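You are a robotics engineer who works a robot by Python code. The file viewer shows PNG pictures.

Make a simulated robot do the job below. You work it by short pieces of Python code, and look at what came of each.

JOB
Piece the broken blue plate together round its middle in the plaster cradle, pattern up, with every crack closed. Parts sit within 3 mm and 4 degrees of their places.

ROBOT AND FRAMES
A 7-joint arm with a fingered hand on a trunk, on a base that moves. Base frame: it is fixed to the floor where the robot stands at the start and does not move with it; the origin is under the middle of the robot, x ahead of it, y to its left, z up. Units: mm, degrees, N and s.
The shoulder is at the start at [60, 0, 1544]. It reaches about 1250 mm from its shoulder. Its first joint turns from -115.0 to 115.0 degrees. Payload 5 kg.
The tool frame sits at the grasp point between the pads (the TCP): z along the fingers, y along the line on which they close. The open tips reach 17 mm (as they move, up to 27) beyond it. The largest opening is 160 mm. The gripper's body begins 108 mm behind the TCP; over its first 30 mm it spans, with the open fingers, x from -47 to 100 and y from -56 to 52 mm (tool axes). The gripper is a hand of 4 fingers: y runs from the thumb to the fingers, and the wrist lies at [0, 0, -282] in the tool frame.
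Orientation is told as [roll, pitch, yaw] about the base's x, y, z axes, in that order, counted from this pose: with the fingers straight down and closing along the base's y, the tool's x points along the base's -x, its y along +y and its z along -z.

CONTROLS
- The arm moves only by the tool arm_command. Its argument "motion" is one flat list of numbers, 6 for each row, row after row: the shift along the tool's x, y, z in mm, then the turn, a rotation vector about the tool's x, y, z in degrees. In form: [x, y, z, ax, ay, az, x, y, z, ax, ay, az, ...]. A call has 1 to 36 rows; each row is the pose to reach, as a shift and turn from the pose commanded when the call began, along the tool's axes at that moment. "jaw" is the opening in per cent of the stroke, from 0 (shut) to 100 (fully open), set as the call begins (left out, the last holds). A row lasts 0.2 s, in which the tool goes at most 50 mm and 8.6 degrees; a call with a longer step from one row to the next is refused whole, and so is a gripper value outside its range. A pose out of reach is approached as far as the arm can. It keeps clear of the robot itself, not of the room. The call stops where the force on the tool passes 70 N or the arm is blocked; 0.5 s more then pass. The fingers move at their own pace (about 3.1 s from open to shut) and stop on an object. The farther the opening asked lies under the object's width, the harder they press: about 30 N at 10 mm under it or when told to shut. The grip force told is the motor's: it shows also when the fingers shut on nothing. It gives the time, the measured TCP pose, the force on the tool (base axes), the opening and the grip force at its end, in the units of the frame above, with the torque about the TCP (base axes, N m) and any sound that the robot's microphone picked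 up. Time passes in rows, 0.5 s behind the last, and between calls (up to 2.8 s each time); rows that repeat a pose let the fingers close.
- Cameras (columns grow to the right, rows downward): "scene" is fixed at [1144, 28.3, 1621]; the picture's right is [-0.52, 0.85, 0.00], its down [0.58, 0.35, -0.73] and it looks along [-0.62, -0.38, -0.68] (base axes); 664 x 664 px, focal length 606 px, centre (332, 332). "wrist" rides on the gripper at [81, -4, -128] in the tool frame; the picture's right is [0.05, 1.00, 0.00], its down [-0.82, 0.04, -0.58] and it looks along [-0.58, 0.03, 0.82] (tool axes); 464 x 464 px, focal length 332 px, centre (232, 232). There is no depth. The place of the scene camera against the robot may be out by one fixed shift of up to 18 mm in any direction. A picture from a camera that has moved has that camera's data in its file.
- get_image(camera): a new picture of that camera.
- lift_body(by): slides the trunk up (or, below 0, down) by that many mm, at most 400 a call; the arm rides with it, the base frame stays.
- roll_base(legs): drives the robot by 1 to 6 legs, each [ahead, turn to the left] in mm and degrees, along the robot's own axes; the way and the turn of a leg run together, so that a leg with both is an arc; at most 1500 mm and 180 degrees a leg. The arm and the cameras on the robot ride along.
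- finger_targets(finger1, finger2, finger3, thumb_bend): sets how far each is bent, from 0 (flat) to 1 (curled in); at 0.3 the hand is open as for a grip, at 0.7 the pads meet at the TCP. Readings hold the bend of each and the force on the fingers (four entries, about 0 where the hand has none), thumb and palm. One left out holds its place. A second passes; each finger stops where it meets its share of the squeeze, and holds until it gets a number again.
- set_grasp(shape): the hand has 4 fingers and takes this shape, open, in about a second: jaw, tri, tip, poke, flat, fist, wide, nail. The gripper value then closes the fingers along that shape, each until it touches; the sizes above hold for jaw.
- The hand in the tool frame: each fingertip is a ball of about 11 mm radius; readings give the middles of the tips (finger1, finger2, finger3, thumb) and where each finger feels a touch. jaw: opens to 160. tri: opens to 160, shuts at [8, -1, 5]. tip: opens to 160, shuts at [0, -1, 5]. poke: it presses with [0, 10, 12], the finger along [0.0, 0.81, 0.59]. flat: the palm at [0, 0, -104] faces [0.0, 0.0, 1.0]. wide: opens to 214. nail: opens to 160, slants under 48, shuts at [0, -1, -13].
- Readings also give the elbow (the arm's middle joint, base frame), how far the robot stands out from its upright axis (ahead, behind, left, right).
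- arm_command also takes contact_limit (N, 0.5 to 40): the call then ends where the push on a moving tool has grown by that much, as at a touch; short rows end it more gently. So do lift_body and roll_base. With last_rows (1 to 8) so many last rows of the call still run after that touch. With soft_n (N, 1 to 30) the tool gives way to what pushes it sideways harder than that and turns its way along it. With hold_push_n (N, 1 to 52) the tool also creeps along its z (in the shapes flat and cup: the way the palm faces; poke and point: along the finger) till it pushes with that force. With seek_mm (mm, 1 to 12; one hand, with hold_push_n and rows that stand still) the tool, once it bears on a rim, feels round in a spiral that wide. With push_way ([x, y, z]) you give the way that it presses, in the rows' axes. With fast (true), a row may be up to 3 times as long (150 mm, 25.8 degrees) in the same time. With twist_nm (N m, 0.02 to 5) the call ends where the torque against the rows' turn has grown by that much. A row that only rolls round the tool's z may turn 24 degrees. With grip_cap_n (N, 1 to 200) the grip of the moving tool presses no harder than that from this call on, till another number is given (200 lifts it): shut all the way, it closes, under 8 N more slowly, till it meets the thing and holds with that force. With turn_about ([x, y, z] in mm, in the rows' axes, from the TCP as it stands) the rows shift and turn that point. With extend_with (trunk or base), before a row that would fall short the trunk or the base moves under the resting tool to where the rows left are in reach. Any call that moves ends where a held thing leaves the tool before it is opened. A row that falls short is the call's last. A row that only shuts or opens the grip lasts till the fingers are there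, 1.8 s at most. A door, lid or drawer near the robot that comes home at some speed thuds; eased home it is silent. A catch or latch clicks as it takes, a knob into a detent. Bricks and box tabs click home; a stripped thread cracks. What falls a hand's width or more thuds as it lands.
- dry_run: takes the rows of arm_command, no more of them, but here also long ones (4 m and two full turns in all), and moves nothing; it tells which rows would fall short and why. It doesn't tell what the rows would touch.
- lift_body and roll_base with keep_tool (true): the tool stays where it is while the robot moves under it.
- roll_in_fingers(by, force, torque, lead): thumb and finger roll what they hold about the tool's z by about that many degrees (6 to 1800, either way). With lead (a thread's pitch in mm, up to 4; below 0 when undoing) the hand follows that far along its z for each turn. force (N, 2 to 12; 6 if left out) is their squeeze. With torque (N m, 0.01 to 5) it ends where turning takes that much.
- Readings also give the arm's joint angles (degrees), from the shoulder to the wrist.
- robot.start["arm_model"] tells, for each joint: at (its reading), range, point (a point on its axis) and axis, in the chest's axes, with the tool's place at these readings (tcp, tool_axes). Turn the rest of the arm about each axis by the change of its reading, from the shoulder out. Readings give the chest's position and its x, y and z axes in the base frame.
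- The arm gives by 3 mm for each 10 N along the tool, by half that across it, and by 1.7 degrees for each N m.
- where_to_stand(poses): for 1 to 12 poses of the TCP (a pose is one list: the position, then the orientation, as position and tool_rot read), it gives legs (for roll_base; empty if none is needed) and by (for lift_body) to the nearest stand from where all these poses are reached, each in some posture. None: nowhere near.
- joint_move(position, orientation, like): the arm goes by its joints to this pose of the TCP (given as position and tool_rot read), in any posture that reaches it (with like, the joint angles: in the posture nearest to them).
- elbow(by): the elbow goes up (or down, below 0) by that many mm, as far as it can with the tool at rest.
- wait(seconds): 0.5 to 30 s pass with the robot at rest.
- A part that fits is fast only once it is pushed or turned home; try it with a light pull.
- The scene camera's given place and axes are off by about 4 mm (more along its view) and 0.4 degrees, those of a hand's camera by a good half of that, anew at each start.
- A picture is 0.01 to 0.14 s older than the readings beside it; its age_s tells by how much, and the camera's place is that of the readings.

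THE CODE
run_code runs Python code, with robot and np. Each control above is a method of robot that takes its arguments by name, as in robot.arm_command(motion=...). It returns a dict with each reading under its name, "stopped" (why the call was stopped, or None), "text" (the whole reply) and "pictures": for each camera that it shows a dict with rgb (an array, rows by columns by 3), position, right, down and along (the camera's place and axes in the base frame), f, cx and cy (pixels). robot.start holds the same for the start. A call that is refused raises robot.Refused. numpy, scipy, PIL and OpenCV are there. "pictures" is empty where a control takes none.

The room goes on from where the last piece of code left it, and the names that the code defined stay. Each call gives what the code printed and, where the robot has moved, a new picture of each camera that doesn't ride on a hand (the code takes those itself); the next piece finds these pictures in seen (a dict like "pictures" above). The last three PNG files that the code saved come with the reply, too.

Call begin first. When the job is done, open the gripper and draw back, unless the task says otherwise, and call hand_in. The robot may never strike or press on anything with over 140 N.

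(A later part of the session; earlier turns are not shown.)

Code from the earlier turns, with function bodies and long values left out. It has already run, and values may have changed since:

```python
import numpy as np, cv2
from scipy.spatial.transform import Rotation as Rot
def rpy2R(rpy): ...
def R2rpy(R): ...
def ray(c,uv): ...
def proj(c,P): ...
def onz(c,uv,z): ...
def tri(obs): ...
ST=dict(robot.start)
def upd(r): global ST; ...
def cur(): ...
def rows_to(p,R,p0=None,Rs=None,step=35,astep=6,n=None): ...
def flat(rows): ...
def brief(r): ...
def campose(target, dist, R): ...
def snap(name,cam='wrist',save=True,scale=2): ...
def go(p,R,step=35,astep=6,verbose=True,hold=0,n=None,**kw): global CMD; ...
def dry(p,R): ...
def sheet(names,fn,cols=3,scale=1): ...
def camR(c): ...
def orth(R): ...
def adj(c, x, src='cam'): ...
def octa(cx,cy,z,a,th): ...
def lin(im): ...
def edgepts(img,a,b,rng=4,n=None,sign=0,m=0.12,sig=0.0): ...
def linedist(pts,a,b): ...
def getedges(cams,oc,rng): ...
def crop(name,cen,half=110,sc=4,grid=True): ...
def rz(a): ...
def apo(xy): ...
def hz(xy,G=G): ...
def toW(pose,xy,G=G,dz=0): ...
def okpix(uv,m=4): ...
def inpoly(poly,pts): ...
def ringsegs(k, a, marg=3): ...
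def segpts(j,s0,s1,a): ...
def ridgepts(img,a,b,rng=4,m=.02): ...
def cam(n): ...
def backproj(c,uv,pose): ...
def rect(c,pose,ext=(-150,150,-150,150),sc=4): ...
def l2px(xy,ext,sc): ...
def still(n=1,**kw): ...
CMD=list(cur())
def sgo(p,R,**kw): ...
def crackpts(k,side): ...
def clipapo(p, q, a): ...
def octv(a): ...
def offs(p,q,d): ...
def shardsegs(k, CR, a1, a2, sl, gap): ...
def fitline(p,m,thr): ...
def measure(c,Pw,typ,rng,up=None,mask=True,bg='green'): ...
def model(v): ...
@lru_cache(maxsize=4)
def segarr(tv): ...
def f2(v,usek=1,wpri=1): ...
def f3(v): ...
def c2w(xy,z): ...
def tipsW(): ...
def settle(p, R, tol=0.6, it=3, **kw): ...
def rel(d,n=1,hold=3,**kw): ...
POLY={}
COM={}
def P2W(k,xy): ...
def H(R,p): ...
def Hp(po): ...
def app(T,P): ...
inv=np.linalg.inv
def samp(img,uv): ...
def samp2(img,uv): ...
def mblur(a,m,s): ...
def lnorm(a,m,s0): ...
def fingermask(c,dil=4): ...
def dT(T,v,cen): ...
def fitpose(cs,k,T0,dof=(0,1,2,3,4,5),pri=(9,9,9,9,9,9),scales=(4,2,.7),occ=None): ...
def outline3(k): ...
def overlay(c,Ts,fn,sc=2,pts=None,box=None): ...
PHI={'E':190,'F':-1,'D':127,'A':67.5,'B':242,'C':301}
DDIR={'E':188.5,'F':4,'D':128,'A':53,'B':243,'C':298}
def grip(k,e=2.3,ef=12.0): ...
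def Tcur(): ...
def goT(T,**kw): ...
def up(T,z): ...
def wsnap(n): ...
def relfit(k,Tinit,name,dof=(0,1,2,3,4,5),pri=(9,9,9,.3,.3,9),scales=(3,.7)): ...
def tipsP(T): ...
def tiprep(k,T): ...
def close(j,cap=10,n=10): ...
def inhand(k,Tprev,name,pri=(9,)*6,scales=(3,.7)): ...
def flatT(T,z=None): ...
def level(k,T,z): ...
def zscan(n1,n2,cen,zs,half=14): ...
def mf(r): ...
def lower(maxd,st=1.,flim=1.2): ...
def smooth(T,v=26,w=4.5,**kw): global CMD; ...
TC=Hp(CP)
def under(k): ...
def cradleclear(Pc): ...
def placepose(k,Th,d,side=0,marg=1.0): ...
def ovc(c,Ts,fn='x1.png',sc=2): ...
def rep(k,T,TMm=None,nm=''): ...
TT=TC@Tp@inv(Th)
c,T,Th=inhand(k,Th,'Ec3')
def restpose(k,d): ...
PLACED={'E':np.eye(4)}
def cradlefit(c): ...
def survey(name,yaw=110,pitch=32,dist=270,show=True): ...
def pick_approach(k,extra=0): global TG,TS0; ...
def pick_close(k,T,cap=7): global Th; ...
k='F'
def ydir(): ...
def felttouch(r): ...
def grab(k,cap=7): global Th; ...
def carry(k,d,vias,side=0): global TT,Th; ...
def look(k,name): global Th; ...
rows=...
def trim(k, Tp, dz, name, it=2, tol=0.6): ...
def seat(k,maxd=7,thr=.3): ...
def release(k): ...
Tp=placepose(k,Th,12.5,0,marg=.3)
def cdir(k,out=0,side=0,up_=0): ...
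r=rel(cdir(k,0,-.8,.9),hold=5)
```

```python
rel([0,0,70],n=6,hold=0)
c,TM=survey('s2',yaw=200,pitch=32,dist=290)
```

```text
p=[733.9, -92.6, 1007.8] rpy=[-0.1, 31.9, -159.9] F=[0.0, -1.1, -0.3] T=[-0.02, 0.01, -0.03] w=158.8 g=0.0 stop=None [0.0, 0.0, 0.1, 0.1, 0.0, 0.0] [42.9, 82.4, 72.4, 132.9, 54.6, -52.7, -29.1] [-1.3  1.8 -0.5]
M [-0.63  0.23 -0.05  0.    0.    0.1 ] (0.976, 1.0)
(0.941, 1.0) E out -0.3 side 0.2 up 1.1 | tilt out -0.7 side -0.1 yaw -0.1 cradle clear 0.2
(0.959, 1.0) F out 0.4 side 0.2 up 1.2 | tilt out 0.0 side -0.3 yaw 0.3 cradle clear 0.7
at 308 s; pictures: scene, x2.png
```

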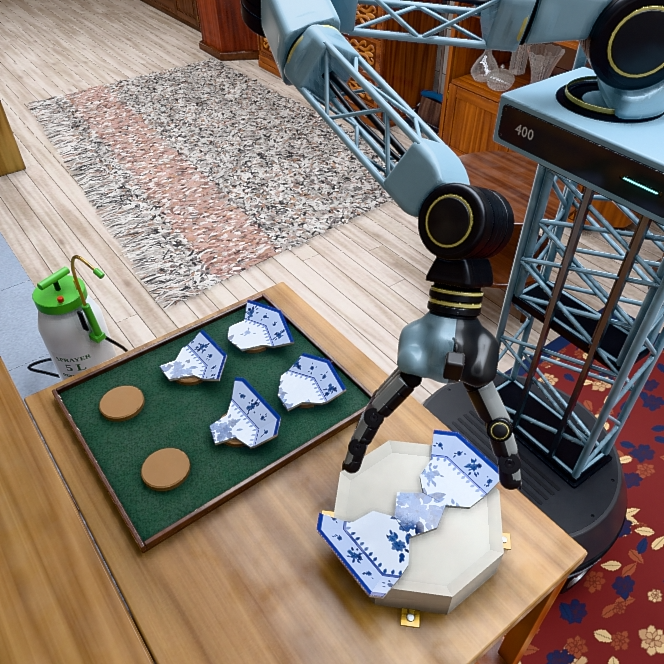

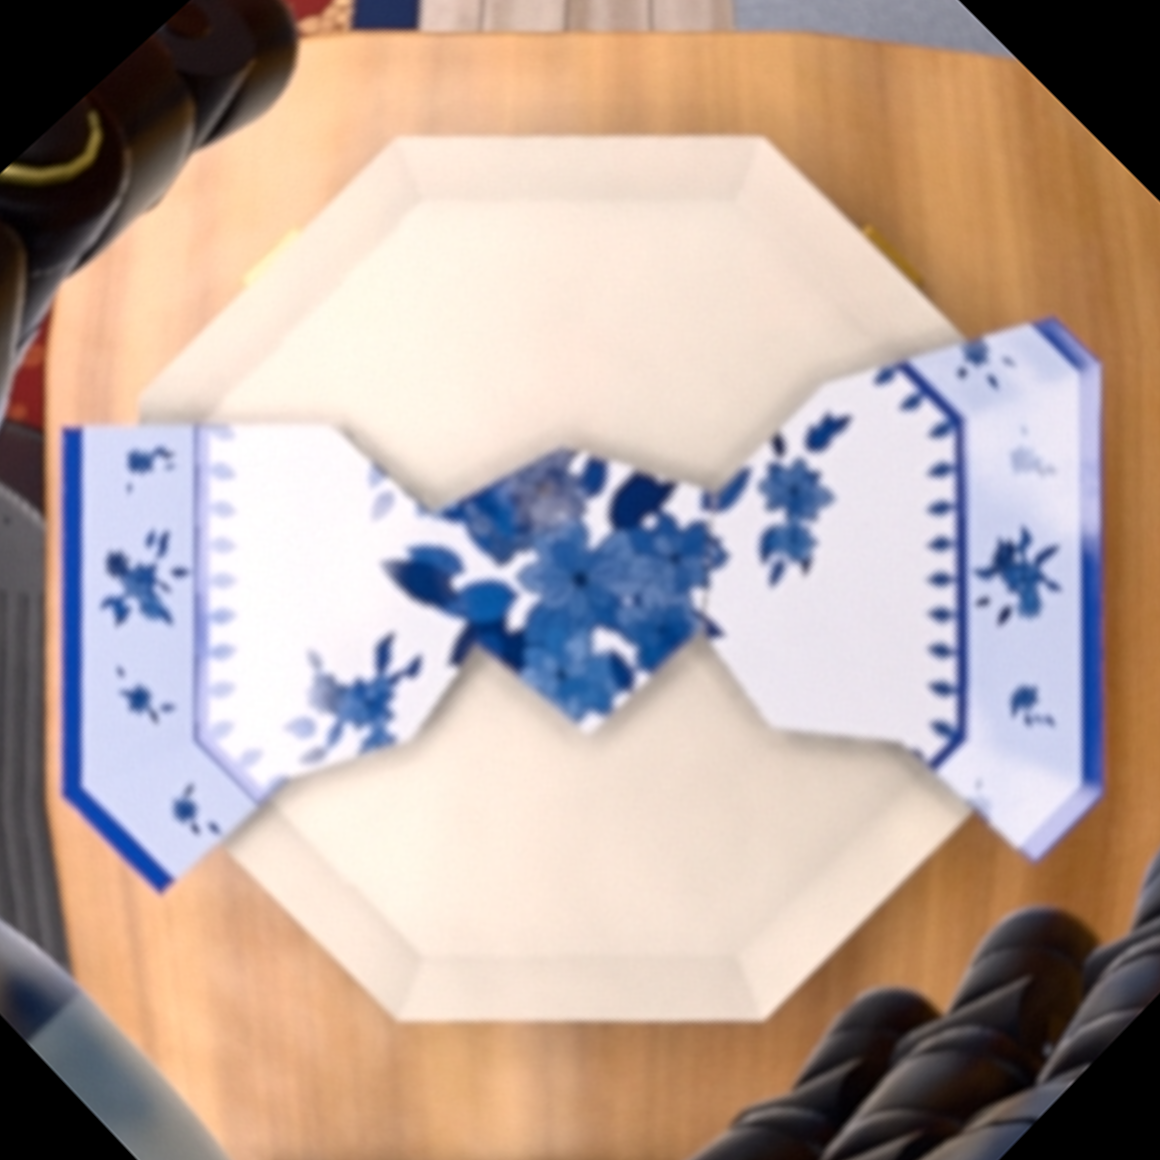

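```python
k='D';PHI['D']=130
smooth(H(rpy2R([5,10,140]),[740,-230,1000]),v=40,w=6.5)
T=pick_approach(k)
```

```text
p=[739.1, -229.5, 999.4] rpy=[4.8, 10.0, 140.0] F=[-0.6, 0.0, 0.2] T=[0.0, 0.0, -0.01] w=158.8 g=0.3 stop=None [0.0, 0.1, 0.0, 0.0, 0.0, 0.1] [38.3, 80.5, 75.2, 115.8, 82.5, -78.3, 6.0] [-0.9  0.5 -0.6]
p=[711.5, -418.4, 981.0] rpy=[9.9, -0.4, 65.4] F=[0.2, -0.3, -0.5] T=[0.01, 0.01, -0.03] w=113.2 g=0.0 stop=None [0.0, 0.0, 0.0, 0.1, 0.0, 0.0] [51.0, 85.3, 75.9, 95.9, 100.8, -82.3, 44.1] [-0.4  0.  -2.5]
p=[711.0, -416.7, 889.6] rpy=[10.0, -0.4, 65.5] F=[-0.3, -0.2, -0.5] T=[-0.04, 0.03, 0.01] w=113.2 g=0.1 stop=None [0.0, 0.0, 0.0, 0.0, 0.0, 0.1] [49.6, 91.3, 71.0, 93.0, 95.1, -77.9, 43.7] [-0.9  1.7 -0.9]
settled [ 2.5  1.4 -1.7] [ 0.12 -0.22  0.19] [0.3, 0.4, -0.5]
[ 1.05  0.24 -1.02  0.13  0.05  0.05] (0.946, 1.0)
tip gaps [7.9 5.6 3.1 5.2] tip z [47.8 47.7 46.6 28. ]
corr [-1.6 -0.8  0.7]
p=[711.7, -418.6, 877.7] rpy=[9.5, -0.2, 65.5] F=[0.5, -0.4, 0.3] T=[0.02, -0.05, 0.01] w=113.2 g=0.1 stop=None | err [-0.1  0.  -2.4] [ 0.32 -0.29  0.23]
p=[710.9, -419.4, 863.5] rpy=[9.5, -0.2, 65.5] F=[-0.4, -0.1, 0.2] T=[0.04, 0.03, 0.0] w=113.2 g=0.1 stop=None | err [-0.9 -0.8 -1.6] [ 0.32 -0.29  0.23]
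[0.0, 0.0, 0.1, 0.0, 0.0, 0.1] None
[-1.23 -1.05 -0.63  0.18  0.02  0.1 ] (0.944, 1.0)
tip gaps [9.6 7.3 4.9 3.8] tip z [22.  21.9 20.8  2.4]
at 322 s; pictures: scene, x1.png
```

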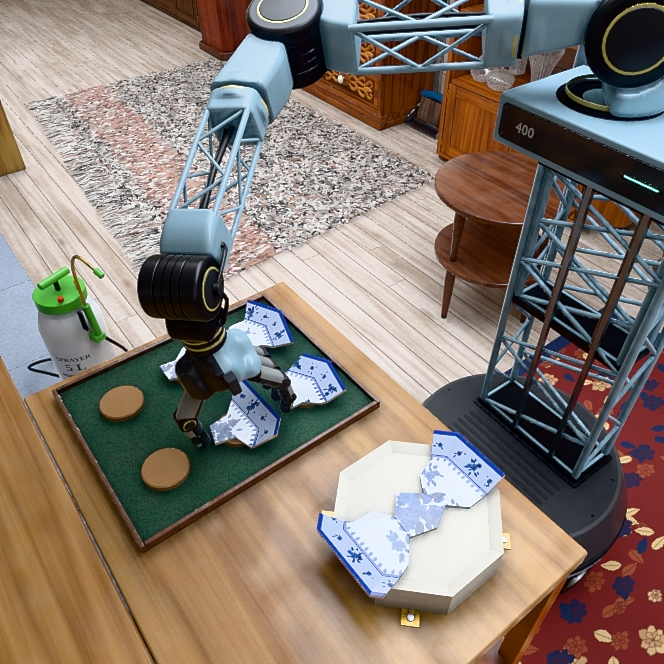

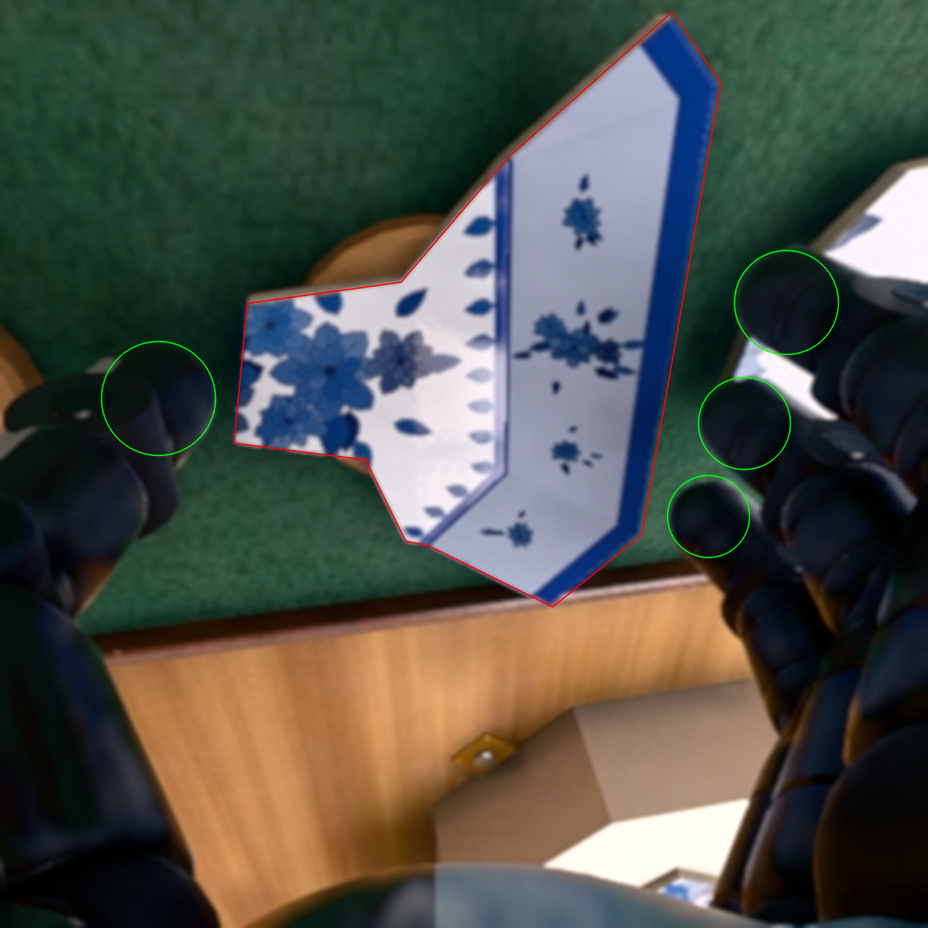

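```python
def pick_close(k,T,cap=7):
    P=tipsP(T);gap=-inpoly(POLY[k],P[:,:2])-np.array([11,11,11,13])
    gt,gf=gap[3],gap[:3].min();red=gt+gf-4.0
    sh=(gt-gf)/2
    kw=dict(jaw=(ST['gripper_width']+1-red)/1.6) if red>3.2 else {}
    r=rel(ydir()*sh+[0,0,-max(0,P[3,2]+1.5)],n=3,hold=3,**kw);print(brief(r),r['finger forces'])
    c,T,v,q=relfit(k,TS0,k+'h3');tiprep(k,T)
    need=tipsP(T)[3,2]+5.4;d=0
    while d<need:
        s_=1.2 if need-d>2.5 else .7
        r=rel([0,0,-s_],hold=2);d+=s_;print('  z',r['position'][2],r['finger forces'],r.get('touch'))
        if felttouch(r) or max(r['finger forces'][:3])>.6: break
    grab(k,cap)
pick_close(k,T);print(ST['elbow'])
```

```text
p=[711.9, -419.2, 859.7] rpy=[9.6, -0.2, 65.5] F=[1.0, 0.9, -0.3] T=[-0.01, 0.02, -0.01] w=109.7 g=0.0 stop=None [0.1, 0.0, 0.1, 0.0, 0.1, 0.0]
tip gaps [7.2 5.  0.6 4.1] tip z [17.9 18.4 18.4 -1.9]
  z 858.9 [0.0, 0.1, 0.1, 0.0, 0.1, 0.0] None
  z 856.7 [0.0, 0.1, 0.0, 0.1, 0.1, 0.0] None
  z 856.9 [0.1, 0.0, 0.0, 0.0, 0.1, 0.0] None
  z 856.4 [0.0, 0.1, 0.1, 0.0, 2.1, 0.0] [None, None, None, [1.7, -75.8, 17.2]]
[-0.56 -0.72 -0.9   0.19  0.    0.09] (0.938, 1.0)
tip gaps [7.  4.8 0.4 2.5] tip z [14.3 14.7 14.8 -4.7]
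p=[712.3, -419.2, 856.7] rpy=[9.5, -0.2, 65.6] F=[-0.6, -0.3, -0.1] T=[-0.09, -0.06, -0.01] w=93.1 g=6.6 stop=None [2.2, 2.2, 2.8, 0.1, 7.1, 0.1] [[30.2, 54.3, 6.6], [0.2, 56.0, 6.6], [-29.9, 58.3, 5.9], [0.2, -62.5, 4.2]] [[30.0, 45.3, 5.6], [-1.9, 46.3, 5.0], [-30.8, 50.0, 5.2], [-2.4, -52.8, 6.6]]
Dg d [ 1.4 -0.8  0.6  0.3  0.1 -0.5] (0.94, 1.0) tilt [ 0.6  0.3 25. ] com [ 702.3 -414.5  847. ]
tip gaps [-2.4 -3.  -3.2 -2.6] tip z [11.6 11.9 12.9 -4. ]
p=[711.6, -419.3, 862.8] rpy=[9.5, -0.3, 65.6] F=[0.0, -0.4, -1.1] T=[-0.01, -0.05, -0.01] w=92.9 g=6.5 stop=None [2.3, 2.1, 2.8, 0.1, 7.0, 0.0] [[29.9, 44.5, 5.0], [-1.2, 47.4, 5.3], [-31.1, 49.6, 4.9], [-2.4, -53.1, 6.6]]
Dg2 d [ 0.1 -0.  -0.2  0.3 -0.1  0. ] (0.942, 1.0) tilt [ 1.   0.1 25. ] com [ 701.7 -414.5  853. ]
tip gaps [-2.3 -2.9 -3.  -2.7] tip z [11.8 11.9 12.8 -3.6]
[333.5, -554.1, 1301.0]
at 332 s; pictures: scene, x1.png
```

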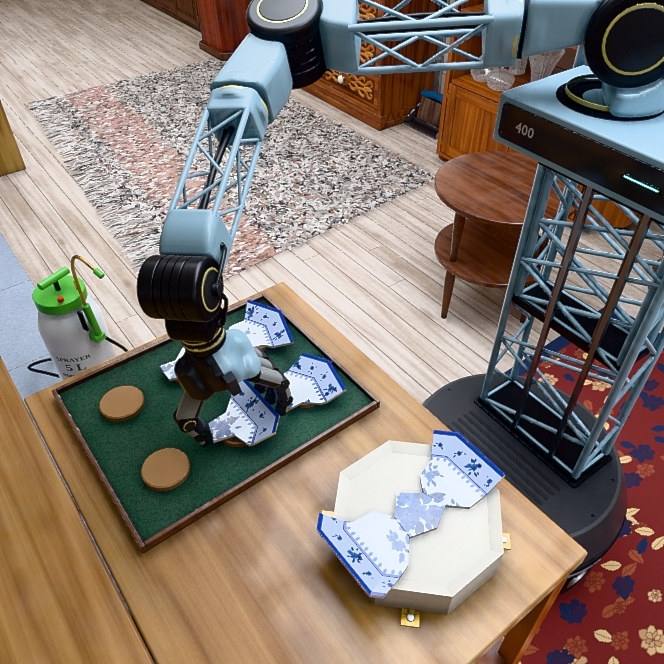

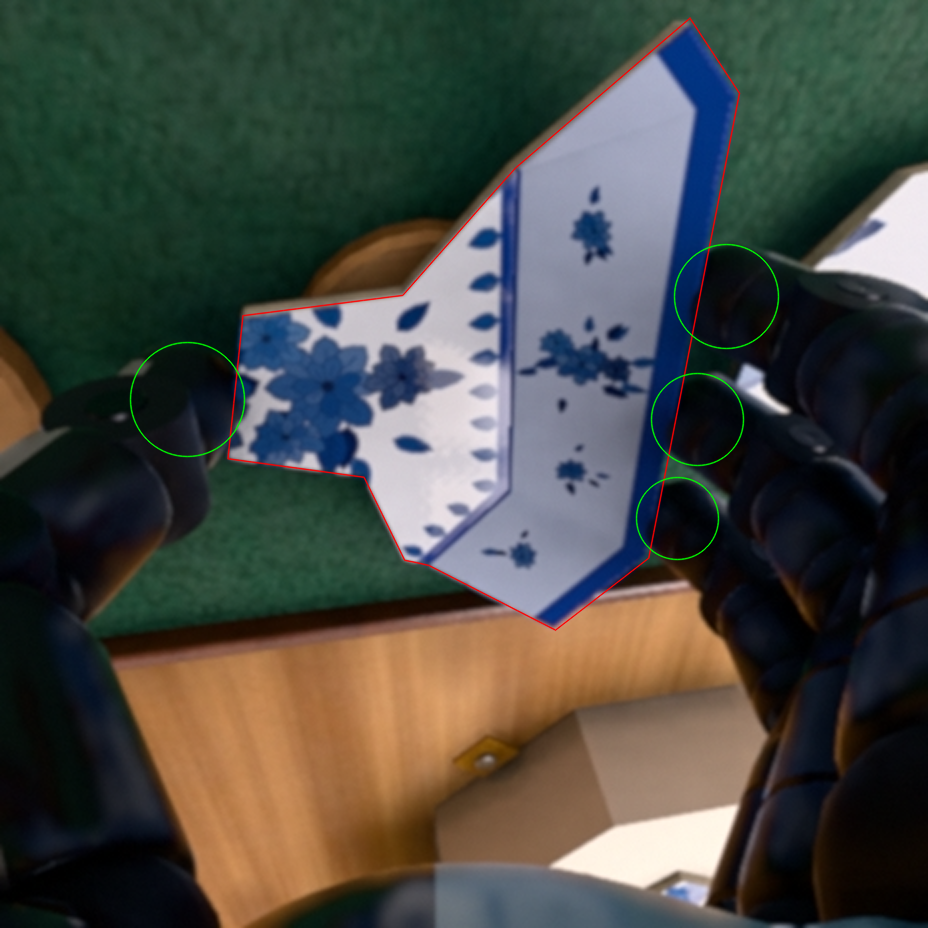

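```python
DDIR['D']=131
carry(k,11.5,[])
Tp=placepose(k,Th,11.5,0,marg=1.0)
Tr=trim(k,Tp,4.5,'Dc2');print(ST['elbow'])
```

```text
p=[711.8, -418.8, 944.3] rpy=[9.5, -0.3, 65.6] F=[-0.6, 0.1, -0.3] T=[0.0, 0.04, 0.04] w=92.9 g=6.7 stop=None [2.1, 2.1, 2.7, 0.0, 7.0, 0.1] [50.4, 88.3, 73.6, 95.0, 97.3, -80.1, 44.4] [-0.5  0.1 -0.6]
Dc d [ 0.1  0.  -0.1  0.  -0.  -0. ] (0.943, 1.0) tilt [ 1.   0.1 25. ] com [ 702.  -414.   934.4]
tip gaps [-2.3 -2.9 -3.  -2.7] tip z [11.9 12.  12.8 -3.5]
tilt 7.9 inner underside above floor 15.3 com apo 105.0
[693.7 -11.5 890.1] [ 0.8  0.4 19.4]
p=[690.3, -9.5, 941.4] rpy=[1.2, 0.5, 19.6] F=[0.2, -0.6, -1.1] T=[0.04, 0.03, 0.0] w=92.8 g=6.8 stop=None [2.1, 2.0, 2.8, 0.0, 6.7, 0.1] [23.5, 89.2, 74.2, 117.7, 84.4, -75.0, 142.2] [-3.4  2.   1.3]
Dc0 d [ 0.2  0.  -0.1 -0.1  0.1  0. ] (0.992, 1.0) tilt [ -5.9  -4.6 -20.7] com [ 6.874e+02 -6.000e-01  9.300e+02]
tip gaps [-2.2 -2.8 -2.9 -2.7] tip z [11.9 12.  13.  -3.5]
tilt 7.9 inner underside above floor 15.3 com apo 105.0
p=[691.9, -10.7, 905.3] rpy=[1.0, 0.5, 19.4] F=[0.5, -0.1, -1.1] T=[0.0, 0.03, -0.02] w=92.8 g=7.2 stop=None [2.1, 2.1, 2.9, 0.0, 6.5, 0.0] [22.8, 92.2, 71.1, 116.1, 80.4, -73.6, 142.6] [-1.6  0.8  0.1]
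settled [0.3 0.8 0. ] [0.13 0.26 0.01] [-0.1, 0.0, -1.5]
Dc1 d [ 0.  0. -0.  0.  0.  0.] (0.992, 1.0) tilt [ -6.   -4.8 -20.9] com [691.   -1.9 893.7]
tip gaps [-2.1 -2.8 -2.9 -2.7] tip z [11.9 12.  13.  -3.4]
M [ 0.73  0.58  0.32  0.    0.   -0.02] (0.967, 0.63)
 D out 12.6 side 0.5 up 22.5 | tilt out 7.7 side 0.3 yaw 0.1 cradle clear 15.2
thumb over middle [-20.   28.3  28.7]
tilt 8.4 inner underside above floor 15.9 com apo 105.1
Dc2 d [-0.  0.  0.  0. -0. -0.] (0.992, 1.0) tilt [ -6.   -4.8 -20.9] com [691.   -1.9 893.7]
tip gaps [-2.1 -2.8 -2.9 -2.7] tip z [11.9 12.  13.  -3.5]
M [ 0.73  0.58  0.32  0.    0.   -0.01] (0.967, 0.63)
 D out 12.6 side 0.5 up 22.5 | tilt out 7.7 side 0.3 yaw 0.1 cradle clear 15.2
thumb over middle [-20.   28.3  28.7]
Dc2 d [0. 0. 0. 0. 0. 0.] (0.992, 1.0) tilt [ -6.3  -5.2 -20.9] com [692.8  -3.3 881.7]
tip gaps [-2.1 -2.8 -2.9 -2.7] tip z [11.9 12.  12.9 -3.4]
M [ 0.48  0.44 -0.04  0.    0.   -0.03] (0.95, 0.54)
 D out 10.6 side -0.9 up 10.8 | tilt out 8.1 side 0.1 yaw 0.1 cradle clear 4.2
thumb over middle [-17.6  27.7  17.6]
Dc2 d [ 0.  0. -0. -0. -0. -0.] (0.992, 1.0) tilt [ -6.3  -5.2 -20.9] com [689.5  -2.9 881.9]
tip gaps [-2.1 -2.8 -2.9 -2.7] tip z [11.9 12.  13.  -3.4]
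M [-0.6  -0.86 -0.3   0.    0.   -0.02] (0.961, 0.5)
 D out 12.3 side 0.3 up 11.3 | tilt out 8.2 side 0.1 yaw 0.1 cradle clear 4.2
thumb over middle [-19.8  28.2  18.1]
[521.3, -420.8, 1311.2]
at 343 s; pictures: scene, x1.png
```

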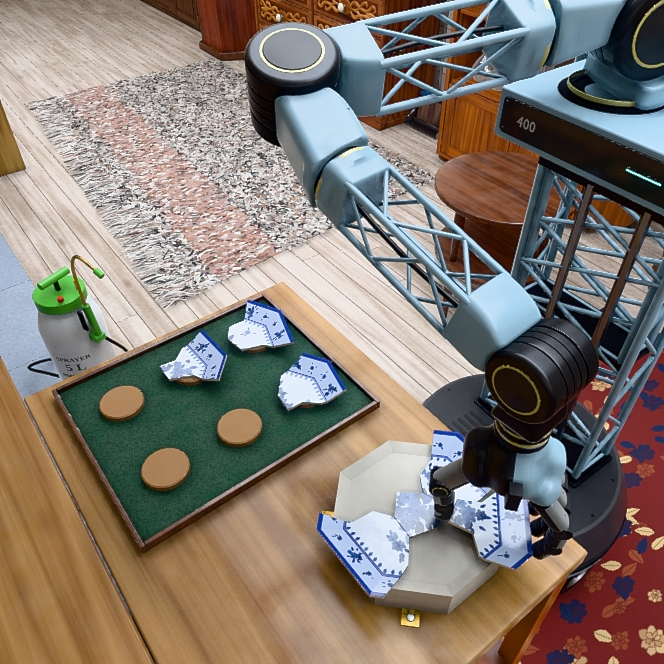

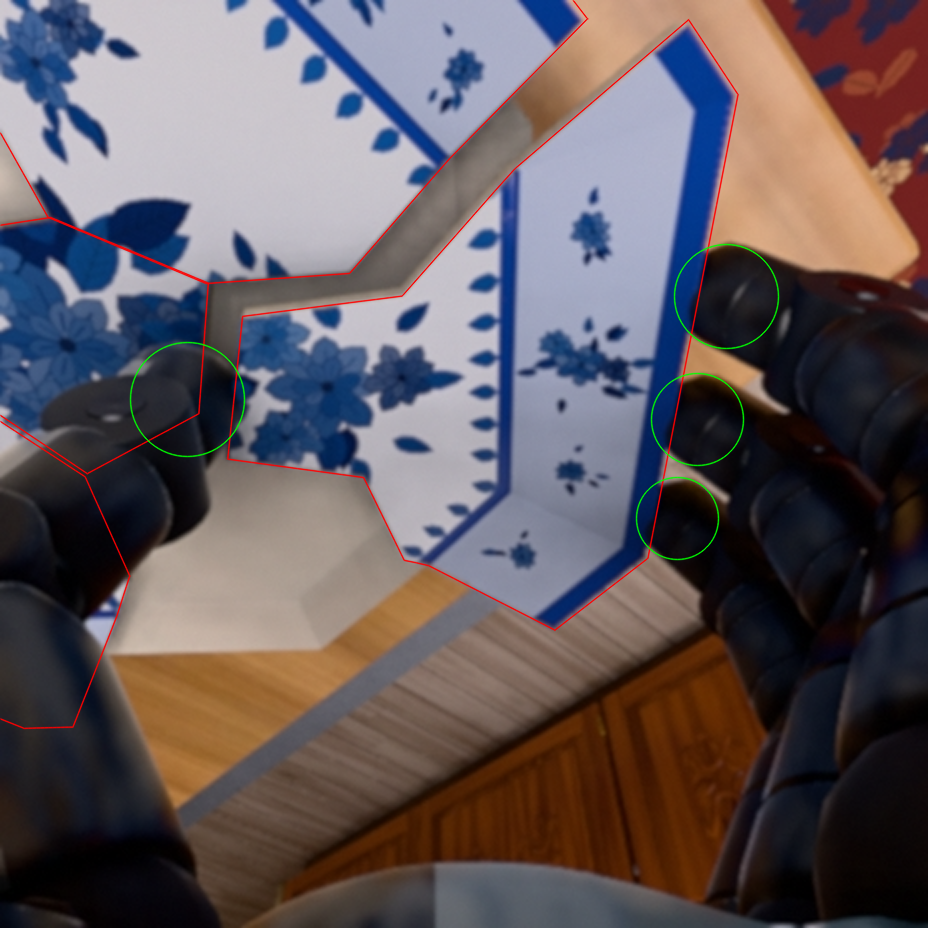

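```python
Tr=seat(k,thr=-.5)
```

```text
[693.2, -11.9, 893.1] [ 0.03  0.07 -0.81] [2.2, 1.9, 2.7, 0.0, 6.6, 0.0] [-1.4, -53.0, 6.7]
[693.1, -9.5, 891.3] [ 0.09  0.16 -1.03] [2.2, 2.1, 2.8, 0.0, 6.5, 0.0] [-2.0, -52.5, 5.5]
[693.0, -10.7, 890.4] [ 0.11  0.06 -0.85] [2.2, 2.0, 2.8, 0.0, 6.6, 0.1] [-1.8, -53.2, 6.2]
[693.2, -10.7, 889.9] [ 0.28  0.27 -0.86] [2.1, 2.0, 2.8, 0.0, 6.5, 0.1] [-1.9, -53.3, 5.7]
[694.1, -11.1, 888.3] [-0.3  -1.03  0.41] [1.9, 1.9, 2.8, 0.1, 7.3, 0.0] [-1.2, -52.9, 4.7]
Dc3 d [ 0.3 -0.2  0.2  0.5 -0.3 -0.1] (0.992, 1.0) tilt [ -6.   -5.9 -20.9] com [691.6  -2.6 877. ]
tip gaps [-1.8 -2.4 -2.5 -3. ] tip z [11.8 11.7 12.3 -3.4]
M [ 0.24  0.15 -0.3   0.    0.   -0.01] (0.946, 0.46)
 D out 11.7 side -0.5 up 6.3 | tilt out 8.4 side -0.5 yaw 0.0 cradle clear -0.3
thumb over middle [-19.   28.4  13.4]
at 349 s; pictures: scene, x1.png
```

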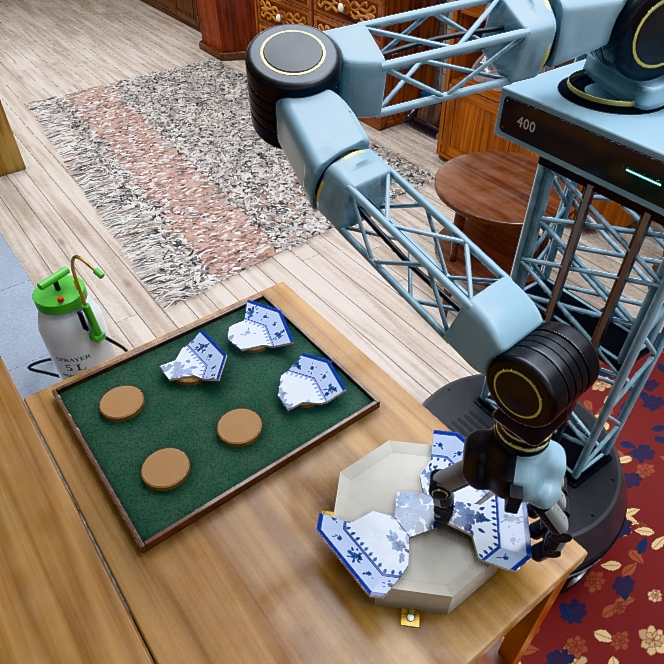

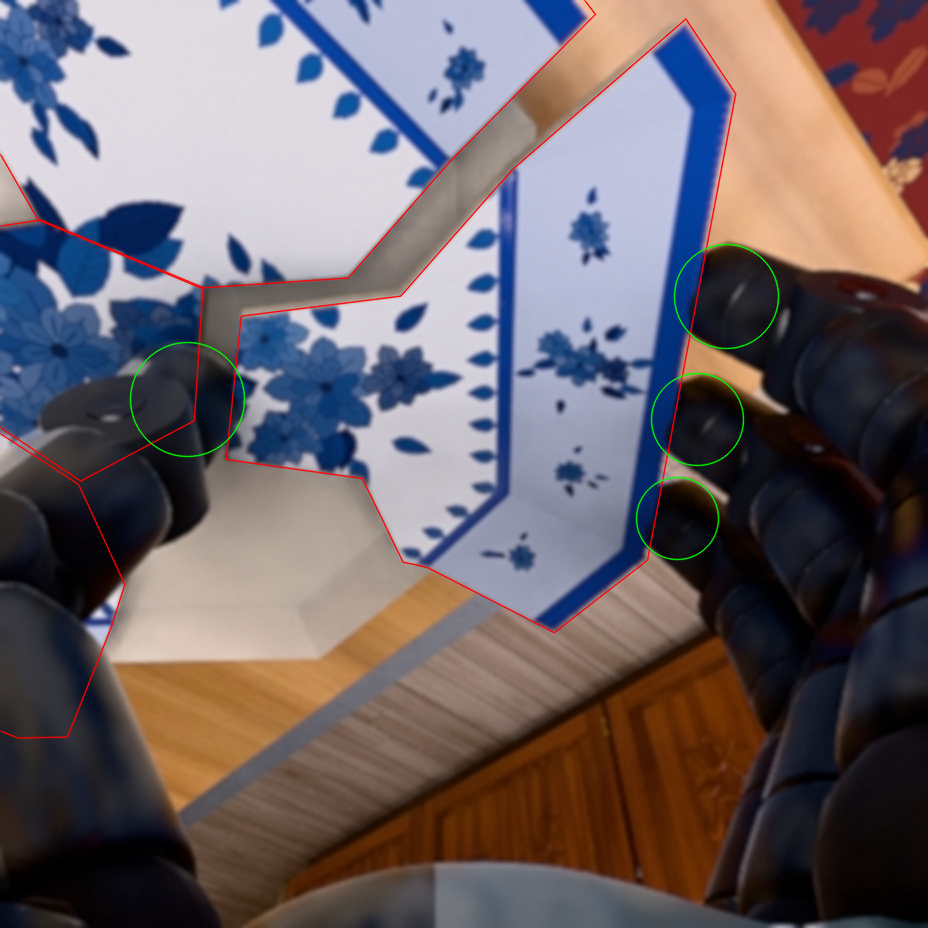

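```python
release(k)
```

```text
p=[694.2, -11.0, 888.2] rpy=[0.1, 0.2, 19.4] F=[-0.4, -0.5, -0.6] T=[0.01, -0.05, -0.04] w=111.3 g=0.0 stop=None [0.0, 0.0, 0.1, 0.0, 0.0, 0.0] [[30.2, 67.5, 6.7], [0.3, 66.2, 5.7], [-30.0, 66.0, 5.8], [0.2, -69.3, 3.2]] None []
M [ 0.16  0.09 -0.25  0.    0.   -0.  ] (0.923, 0.43)
(0.988, 1.0) D out -0.1 side -0.3 up -0.3 | tilt out -0.4 side 0.1 yaw 0.4 cradle clear -0.9
tip gaps [24.6 20.8 18.1 -8.3] tip z [10.8 11.8 11.6 15. ]
at 352 s; pictures: scene, x1.png
```

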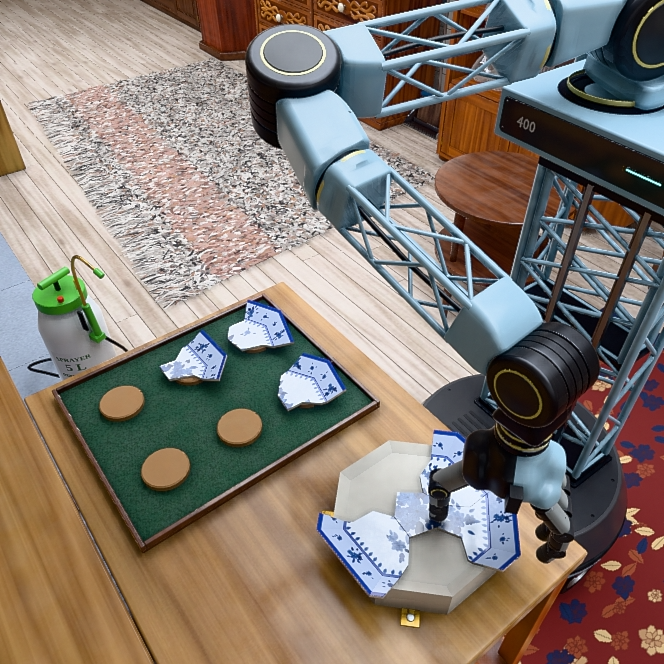

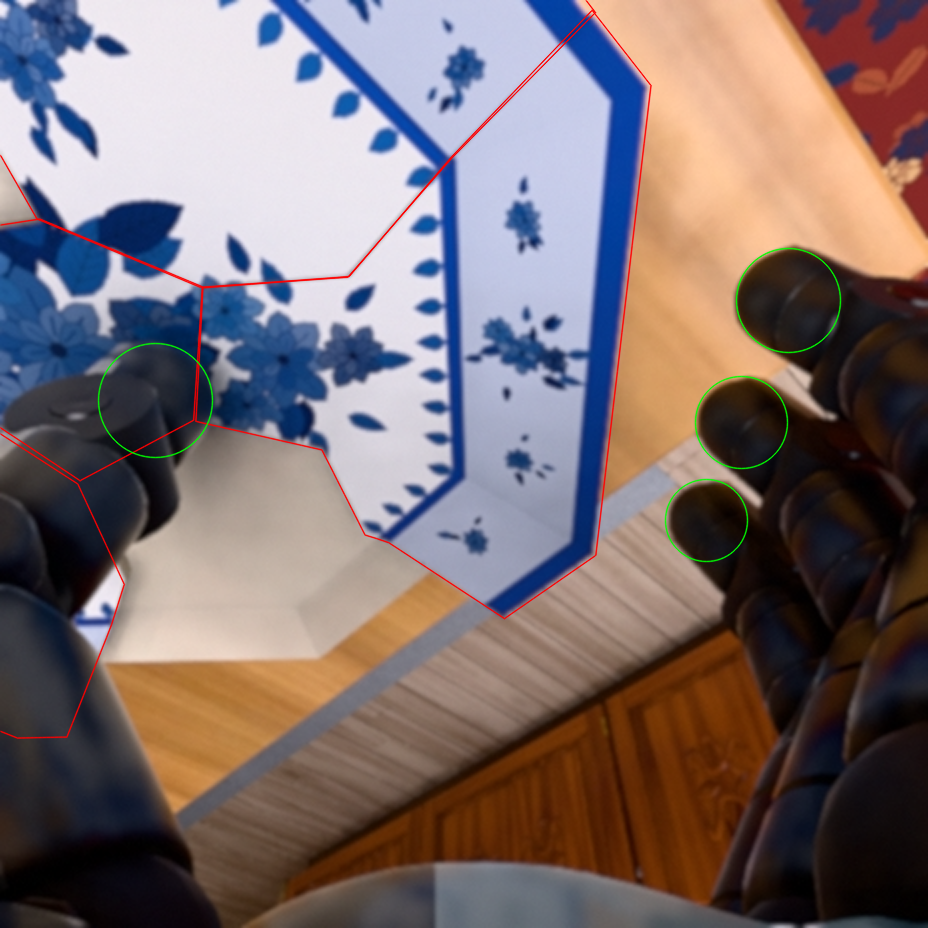

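```python
rel([0,0,90],n=7,hold=0)
r=upd(robot.elbow(by=200));print(brief(r),r['elbow'],r['joint angles']);CMD=list(cur())
c,TM=survey('s3',yaw=68,pitch=30,dist=300)
k='B'
T=pick_approach(k)
```

```text
p=[695.2, -10.1, 980.1] rpy=[0.2, 0.1, 19.4] F=[-0.6, -0.5, -0.5] T=[0.01, 0.01, 0.01] w=111.3 g=0.0 stop=None [541.0, -333.2, 1549.9] [12.8, 64.9, 55.8, 118.3, 100.1, -49.4, 141.8]
p=[716.9, -127.1, 1017.3] rpy=[0.0, 29.9, 67.8] F=[-0.6, 1.1, -0.1] T=[0.0, -0.02, -0.02] w=159.8 g=0.1 stop=None [0.0, 0.1, 0.1, 0.0, 0.1, 0.0] [6.6, 64.8, 52.1, 106.9, 105.8, -78.7, 85.3] [-1.6 -1.4 -0.4]
M [ 0.08 -0.57 -0.13  0.    0.   -0.04] (0.962, 1.0)
(0.943, 1.0) E out -0.3 side 0.3 up 0.7 | tilt out -1.0 side 0.0 yaw -0.1 cradle clear -0.4
(0.964, 1.0) F out 0.3 side -0.0 up 0.9 | tilt out 0.2 side -0.2 yaw 0.3 cradle clear 0.5
(0.938, 1.0) D out 0.5 side 0.0 up -0.3 | tilt out -0.5 side 0.1 yaw 0.4 cradle clear -0.9
p=[587.7, -372.3, 984.0] rpy=[9.5, -0.1, 71.8] F=[0.7, 0.2, 0.4] T=[-0.02, -0.01, 0.02] w=122.3 g=0.0 stop=None [0.1, 0.0, 0.0, 0.1, 0.0, 0.0] [52.6, 66.3, 57.1, 116.5, 108.6, -57.9, 43.7] [-4.   0.3  0.4]
p=[588.9, -375.5, 889.7] rpy=[9.5, -0.1, 71.8] F=[-0.3, -0.8, 0.3] T=[-0.02, -0.02, -0.02] w=122.3 g=0.1 stop=None [0.1, 0.0, 0.0, 0.0, 0.0, 0.0] [48.9, 73.9, 50.1, 112.6, 100.8, -53.6, 46.6] [-2.8 -2.9 -0.9]
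settled [ 2.   0.  -1.1] [ 0.09 -0.04 -0.07] [0.1, 0.6, 0.3]
[ 0.32  0.05 -1.92 -0.08  0.12  0.02] (0.955, 1.0)
tip gaps [ 7.9  3.1 11.6  9.4] tip z [50.  48.9 51.4 27.5]
corr [-1.9 -0.3 -0.9]
p=[591.3, -373.6, 879.4] rpy=[9.5, -0.1, 71.8] F=[0.5, 0.3, -0.4] T=[0.0, 0.02, 0.01] w=122.3 g=0.0 stop=None | err [-2.7 -2.   0.5] [ 0.09 -0.04 -0.07]
p=[591.9, -372.7, 862.6] rpy=[9.5, -0.1, 71.8] F=[-0.9, -0.6, -0.3] T=[-0.05, 0.03, 0.0] w=122.3 g=0.0 stop=None | err [-2.1 -1.1 -1.3] [ 0.09 -0.04 -0.07]
[0.0, 0.1, 0.0, 0.0, 0.1, 0.0] None
[-0.11 -0.59 -0.07 -0.11  0.15  0.03] (0.939, 1.0)
tip gaps [ 9.   3.7 12.2  8.7] tip z [21.2 20.1 22.6 -1.2]
at 369 s; pictures: scene, x2.png, x1.png
```

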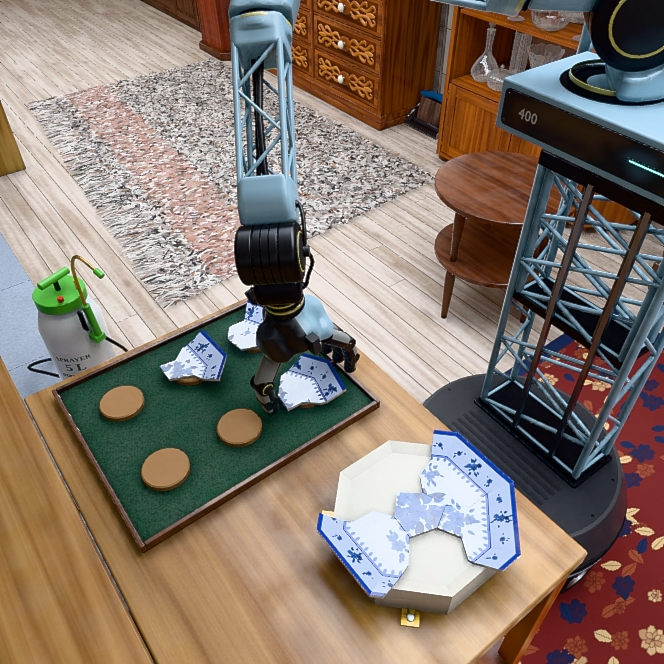

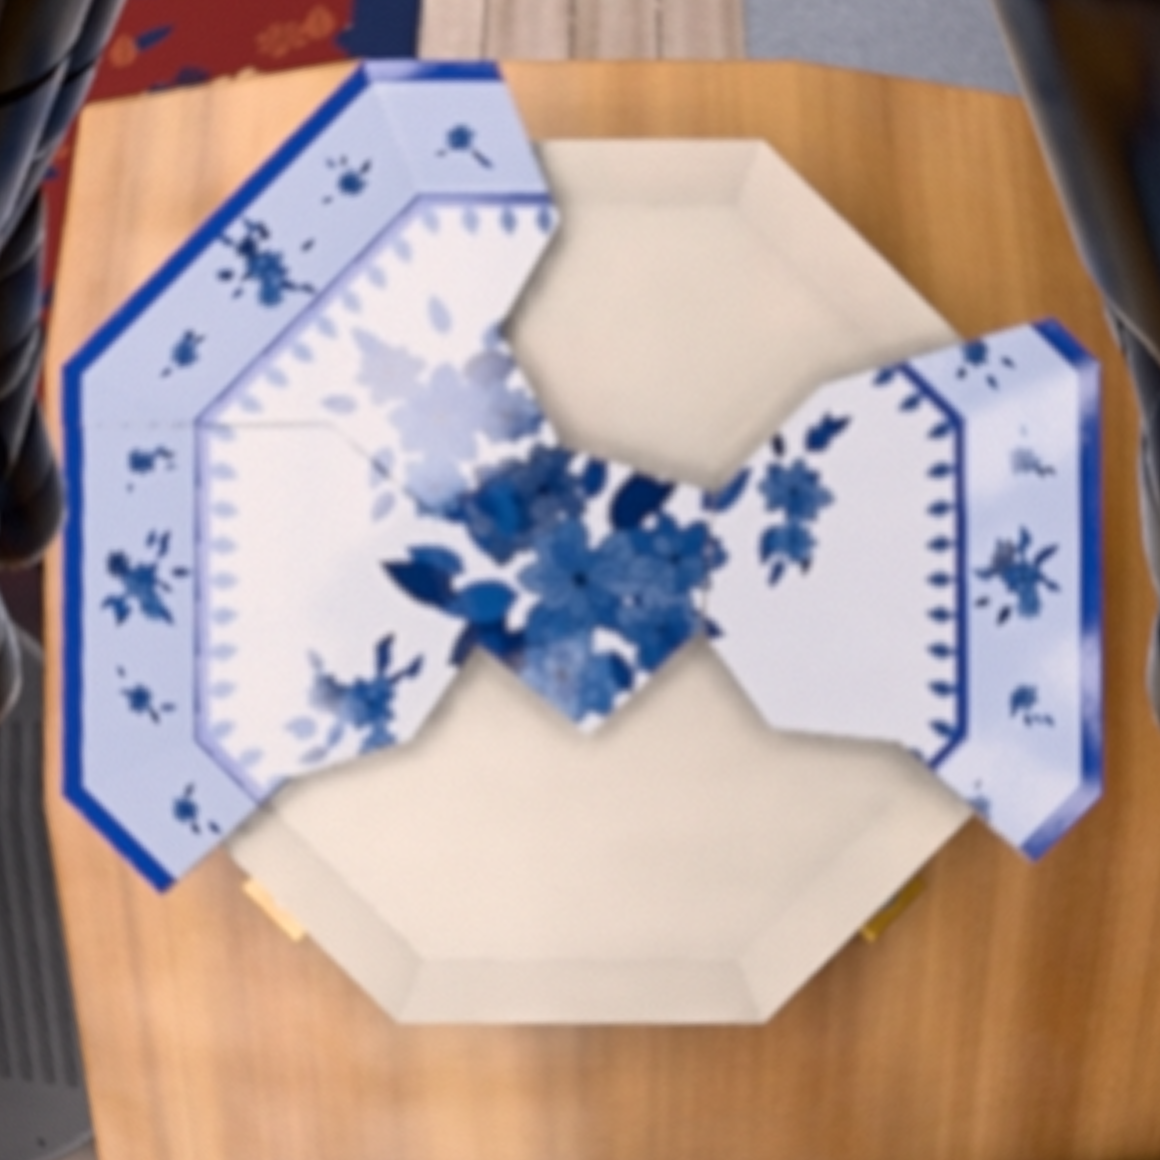

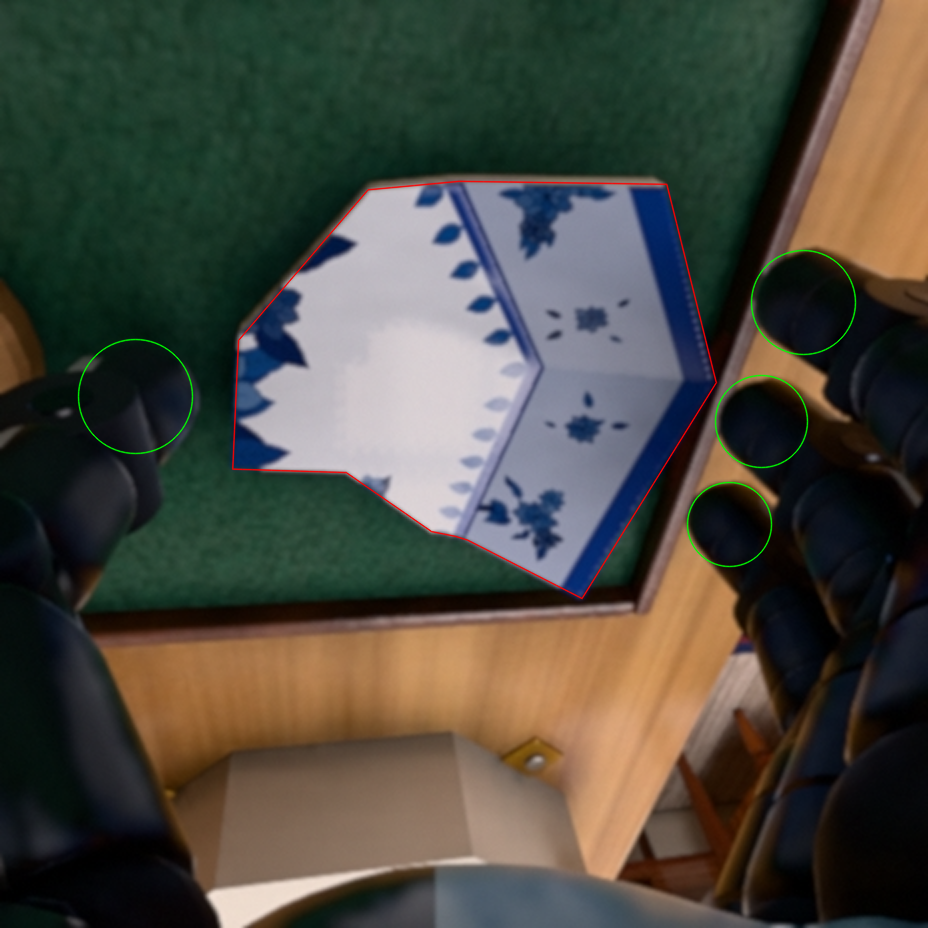

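```python
pick_close(k,T)
```

```text
p=[589.7, -371.7, 862.1] rpy=[9.5, -0.1, 71.8] F=[-0.3, -1.2, -0.3] T=[0.01, 0.02, 0.0] w=114.5 g=0.1 stop=None [0.0, 0.0, 0.0, 0.0, 0.1, 0.0]
tip gaps [ 9.7  2.4 10.3  2.2] tip z [22.3 21.3 21.6 -0.1]
  z 860.7 [0.0, 0.0, 0.1, 0.0, 0.0, 0.0] None
  z 859.5 [0.1, 0.1, 0.0, 0.0, 0.0, 0.0] None
  z 858.1 [0.1, 0.1, 0.0, 0.0, 0.0, 0.0] None
  z 857.4 [0.0, 0.1, 0.0, 0.0, 0.0, 0.1] None
  z 856.9 [0.0, 0.1, 0.1, 0.1, 0.4, 0.0] [None, None, None, [3.0, -78.0, 16.8]]
[ 0.16 -0.1  -1.26 -0.1   0.16  0.03] (0.937, 1.0)
tip gaps [9.3 1.7 9.6 3.4] tip z [16.7 15.7 16.  -3.7]
p=[589.7, -372.7, 857.2] rpy=[9.4, -0.1, 71.8] F=[-0.6, -0.1, -0.3] T=[-0.01, -0.03, 0.03] w=95.6 g=7.0 stop=None [1.3, 4.9, 1.0, 0.0, 6.8, 0.1] [[29.5, 54.9, 6.6], [-0.5, 61.7, 6.2], [-30.5, 55.4, 6.2], [0.4, -63.6, 4.1]] [[26.1, 46.9, 5.1], [1.2, 54.2, 5.7], [-28.4, 46.3, 5.0], [-2.7, -54.3, 6.3]]
Bg d [-0.  -0.3  0.7 -0.5  0.3  1.3] (0.934, 1.0) tilt [ -0.6   0.5 -78.8] com [ 583.7 -370.3  846.7]
tip gaps [-3.  -3.9 -1.8 -2.8] tip z [12.3 13.7 12.8 -2.9]
p=[588.6, -371.2, 863.7] rpy=[9.5, -0.1, 71.8] F=[0.5, -0.2, -1.3] T=[-0.02, -0.06, -0.01] w=95.5 g=7.2 stop=None [1.1, 4.9, 0.9, 0.1, 6.9, 0.0] [[25.9, 46.3, 4.9], [2.5, 53.9, 4.9], [-27.7, 45.9, 5.0], [-2.6, -53.3, 5.8]]
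Bg2 d [ 0.1  0.1 -0.2 -0.2 -0.2  0.1] (0.934, 1.0) tilt [ -1.    0.4 -78.7] com [ 582.8 -368.9  853. ]
tip gaps [-2.8 -3.7 -1.7 -2.9] tip z [12.3 13.8 13.  -2.6]
at 380 s; pictures: scene, x1.png
```

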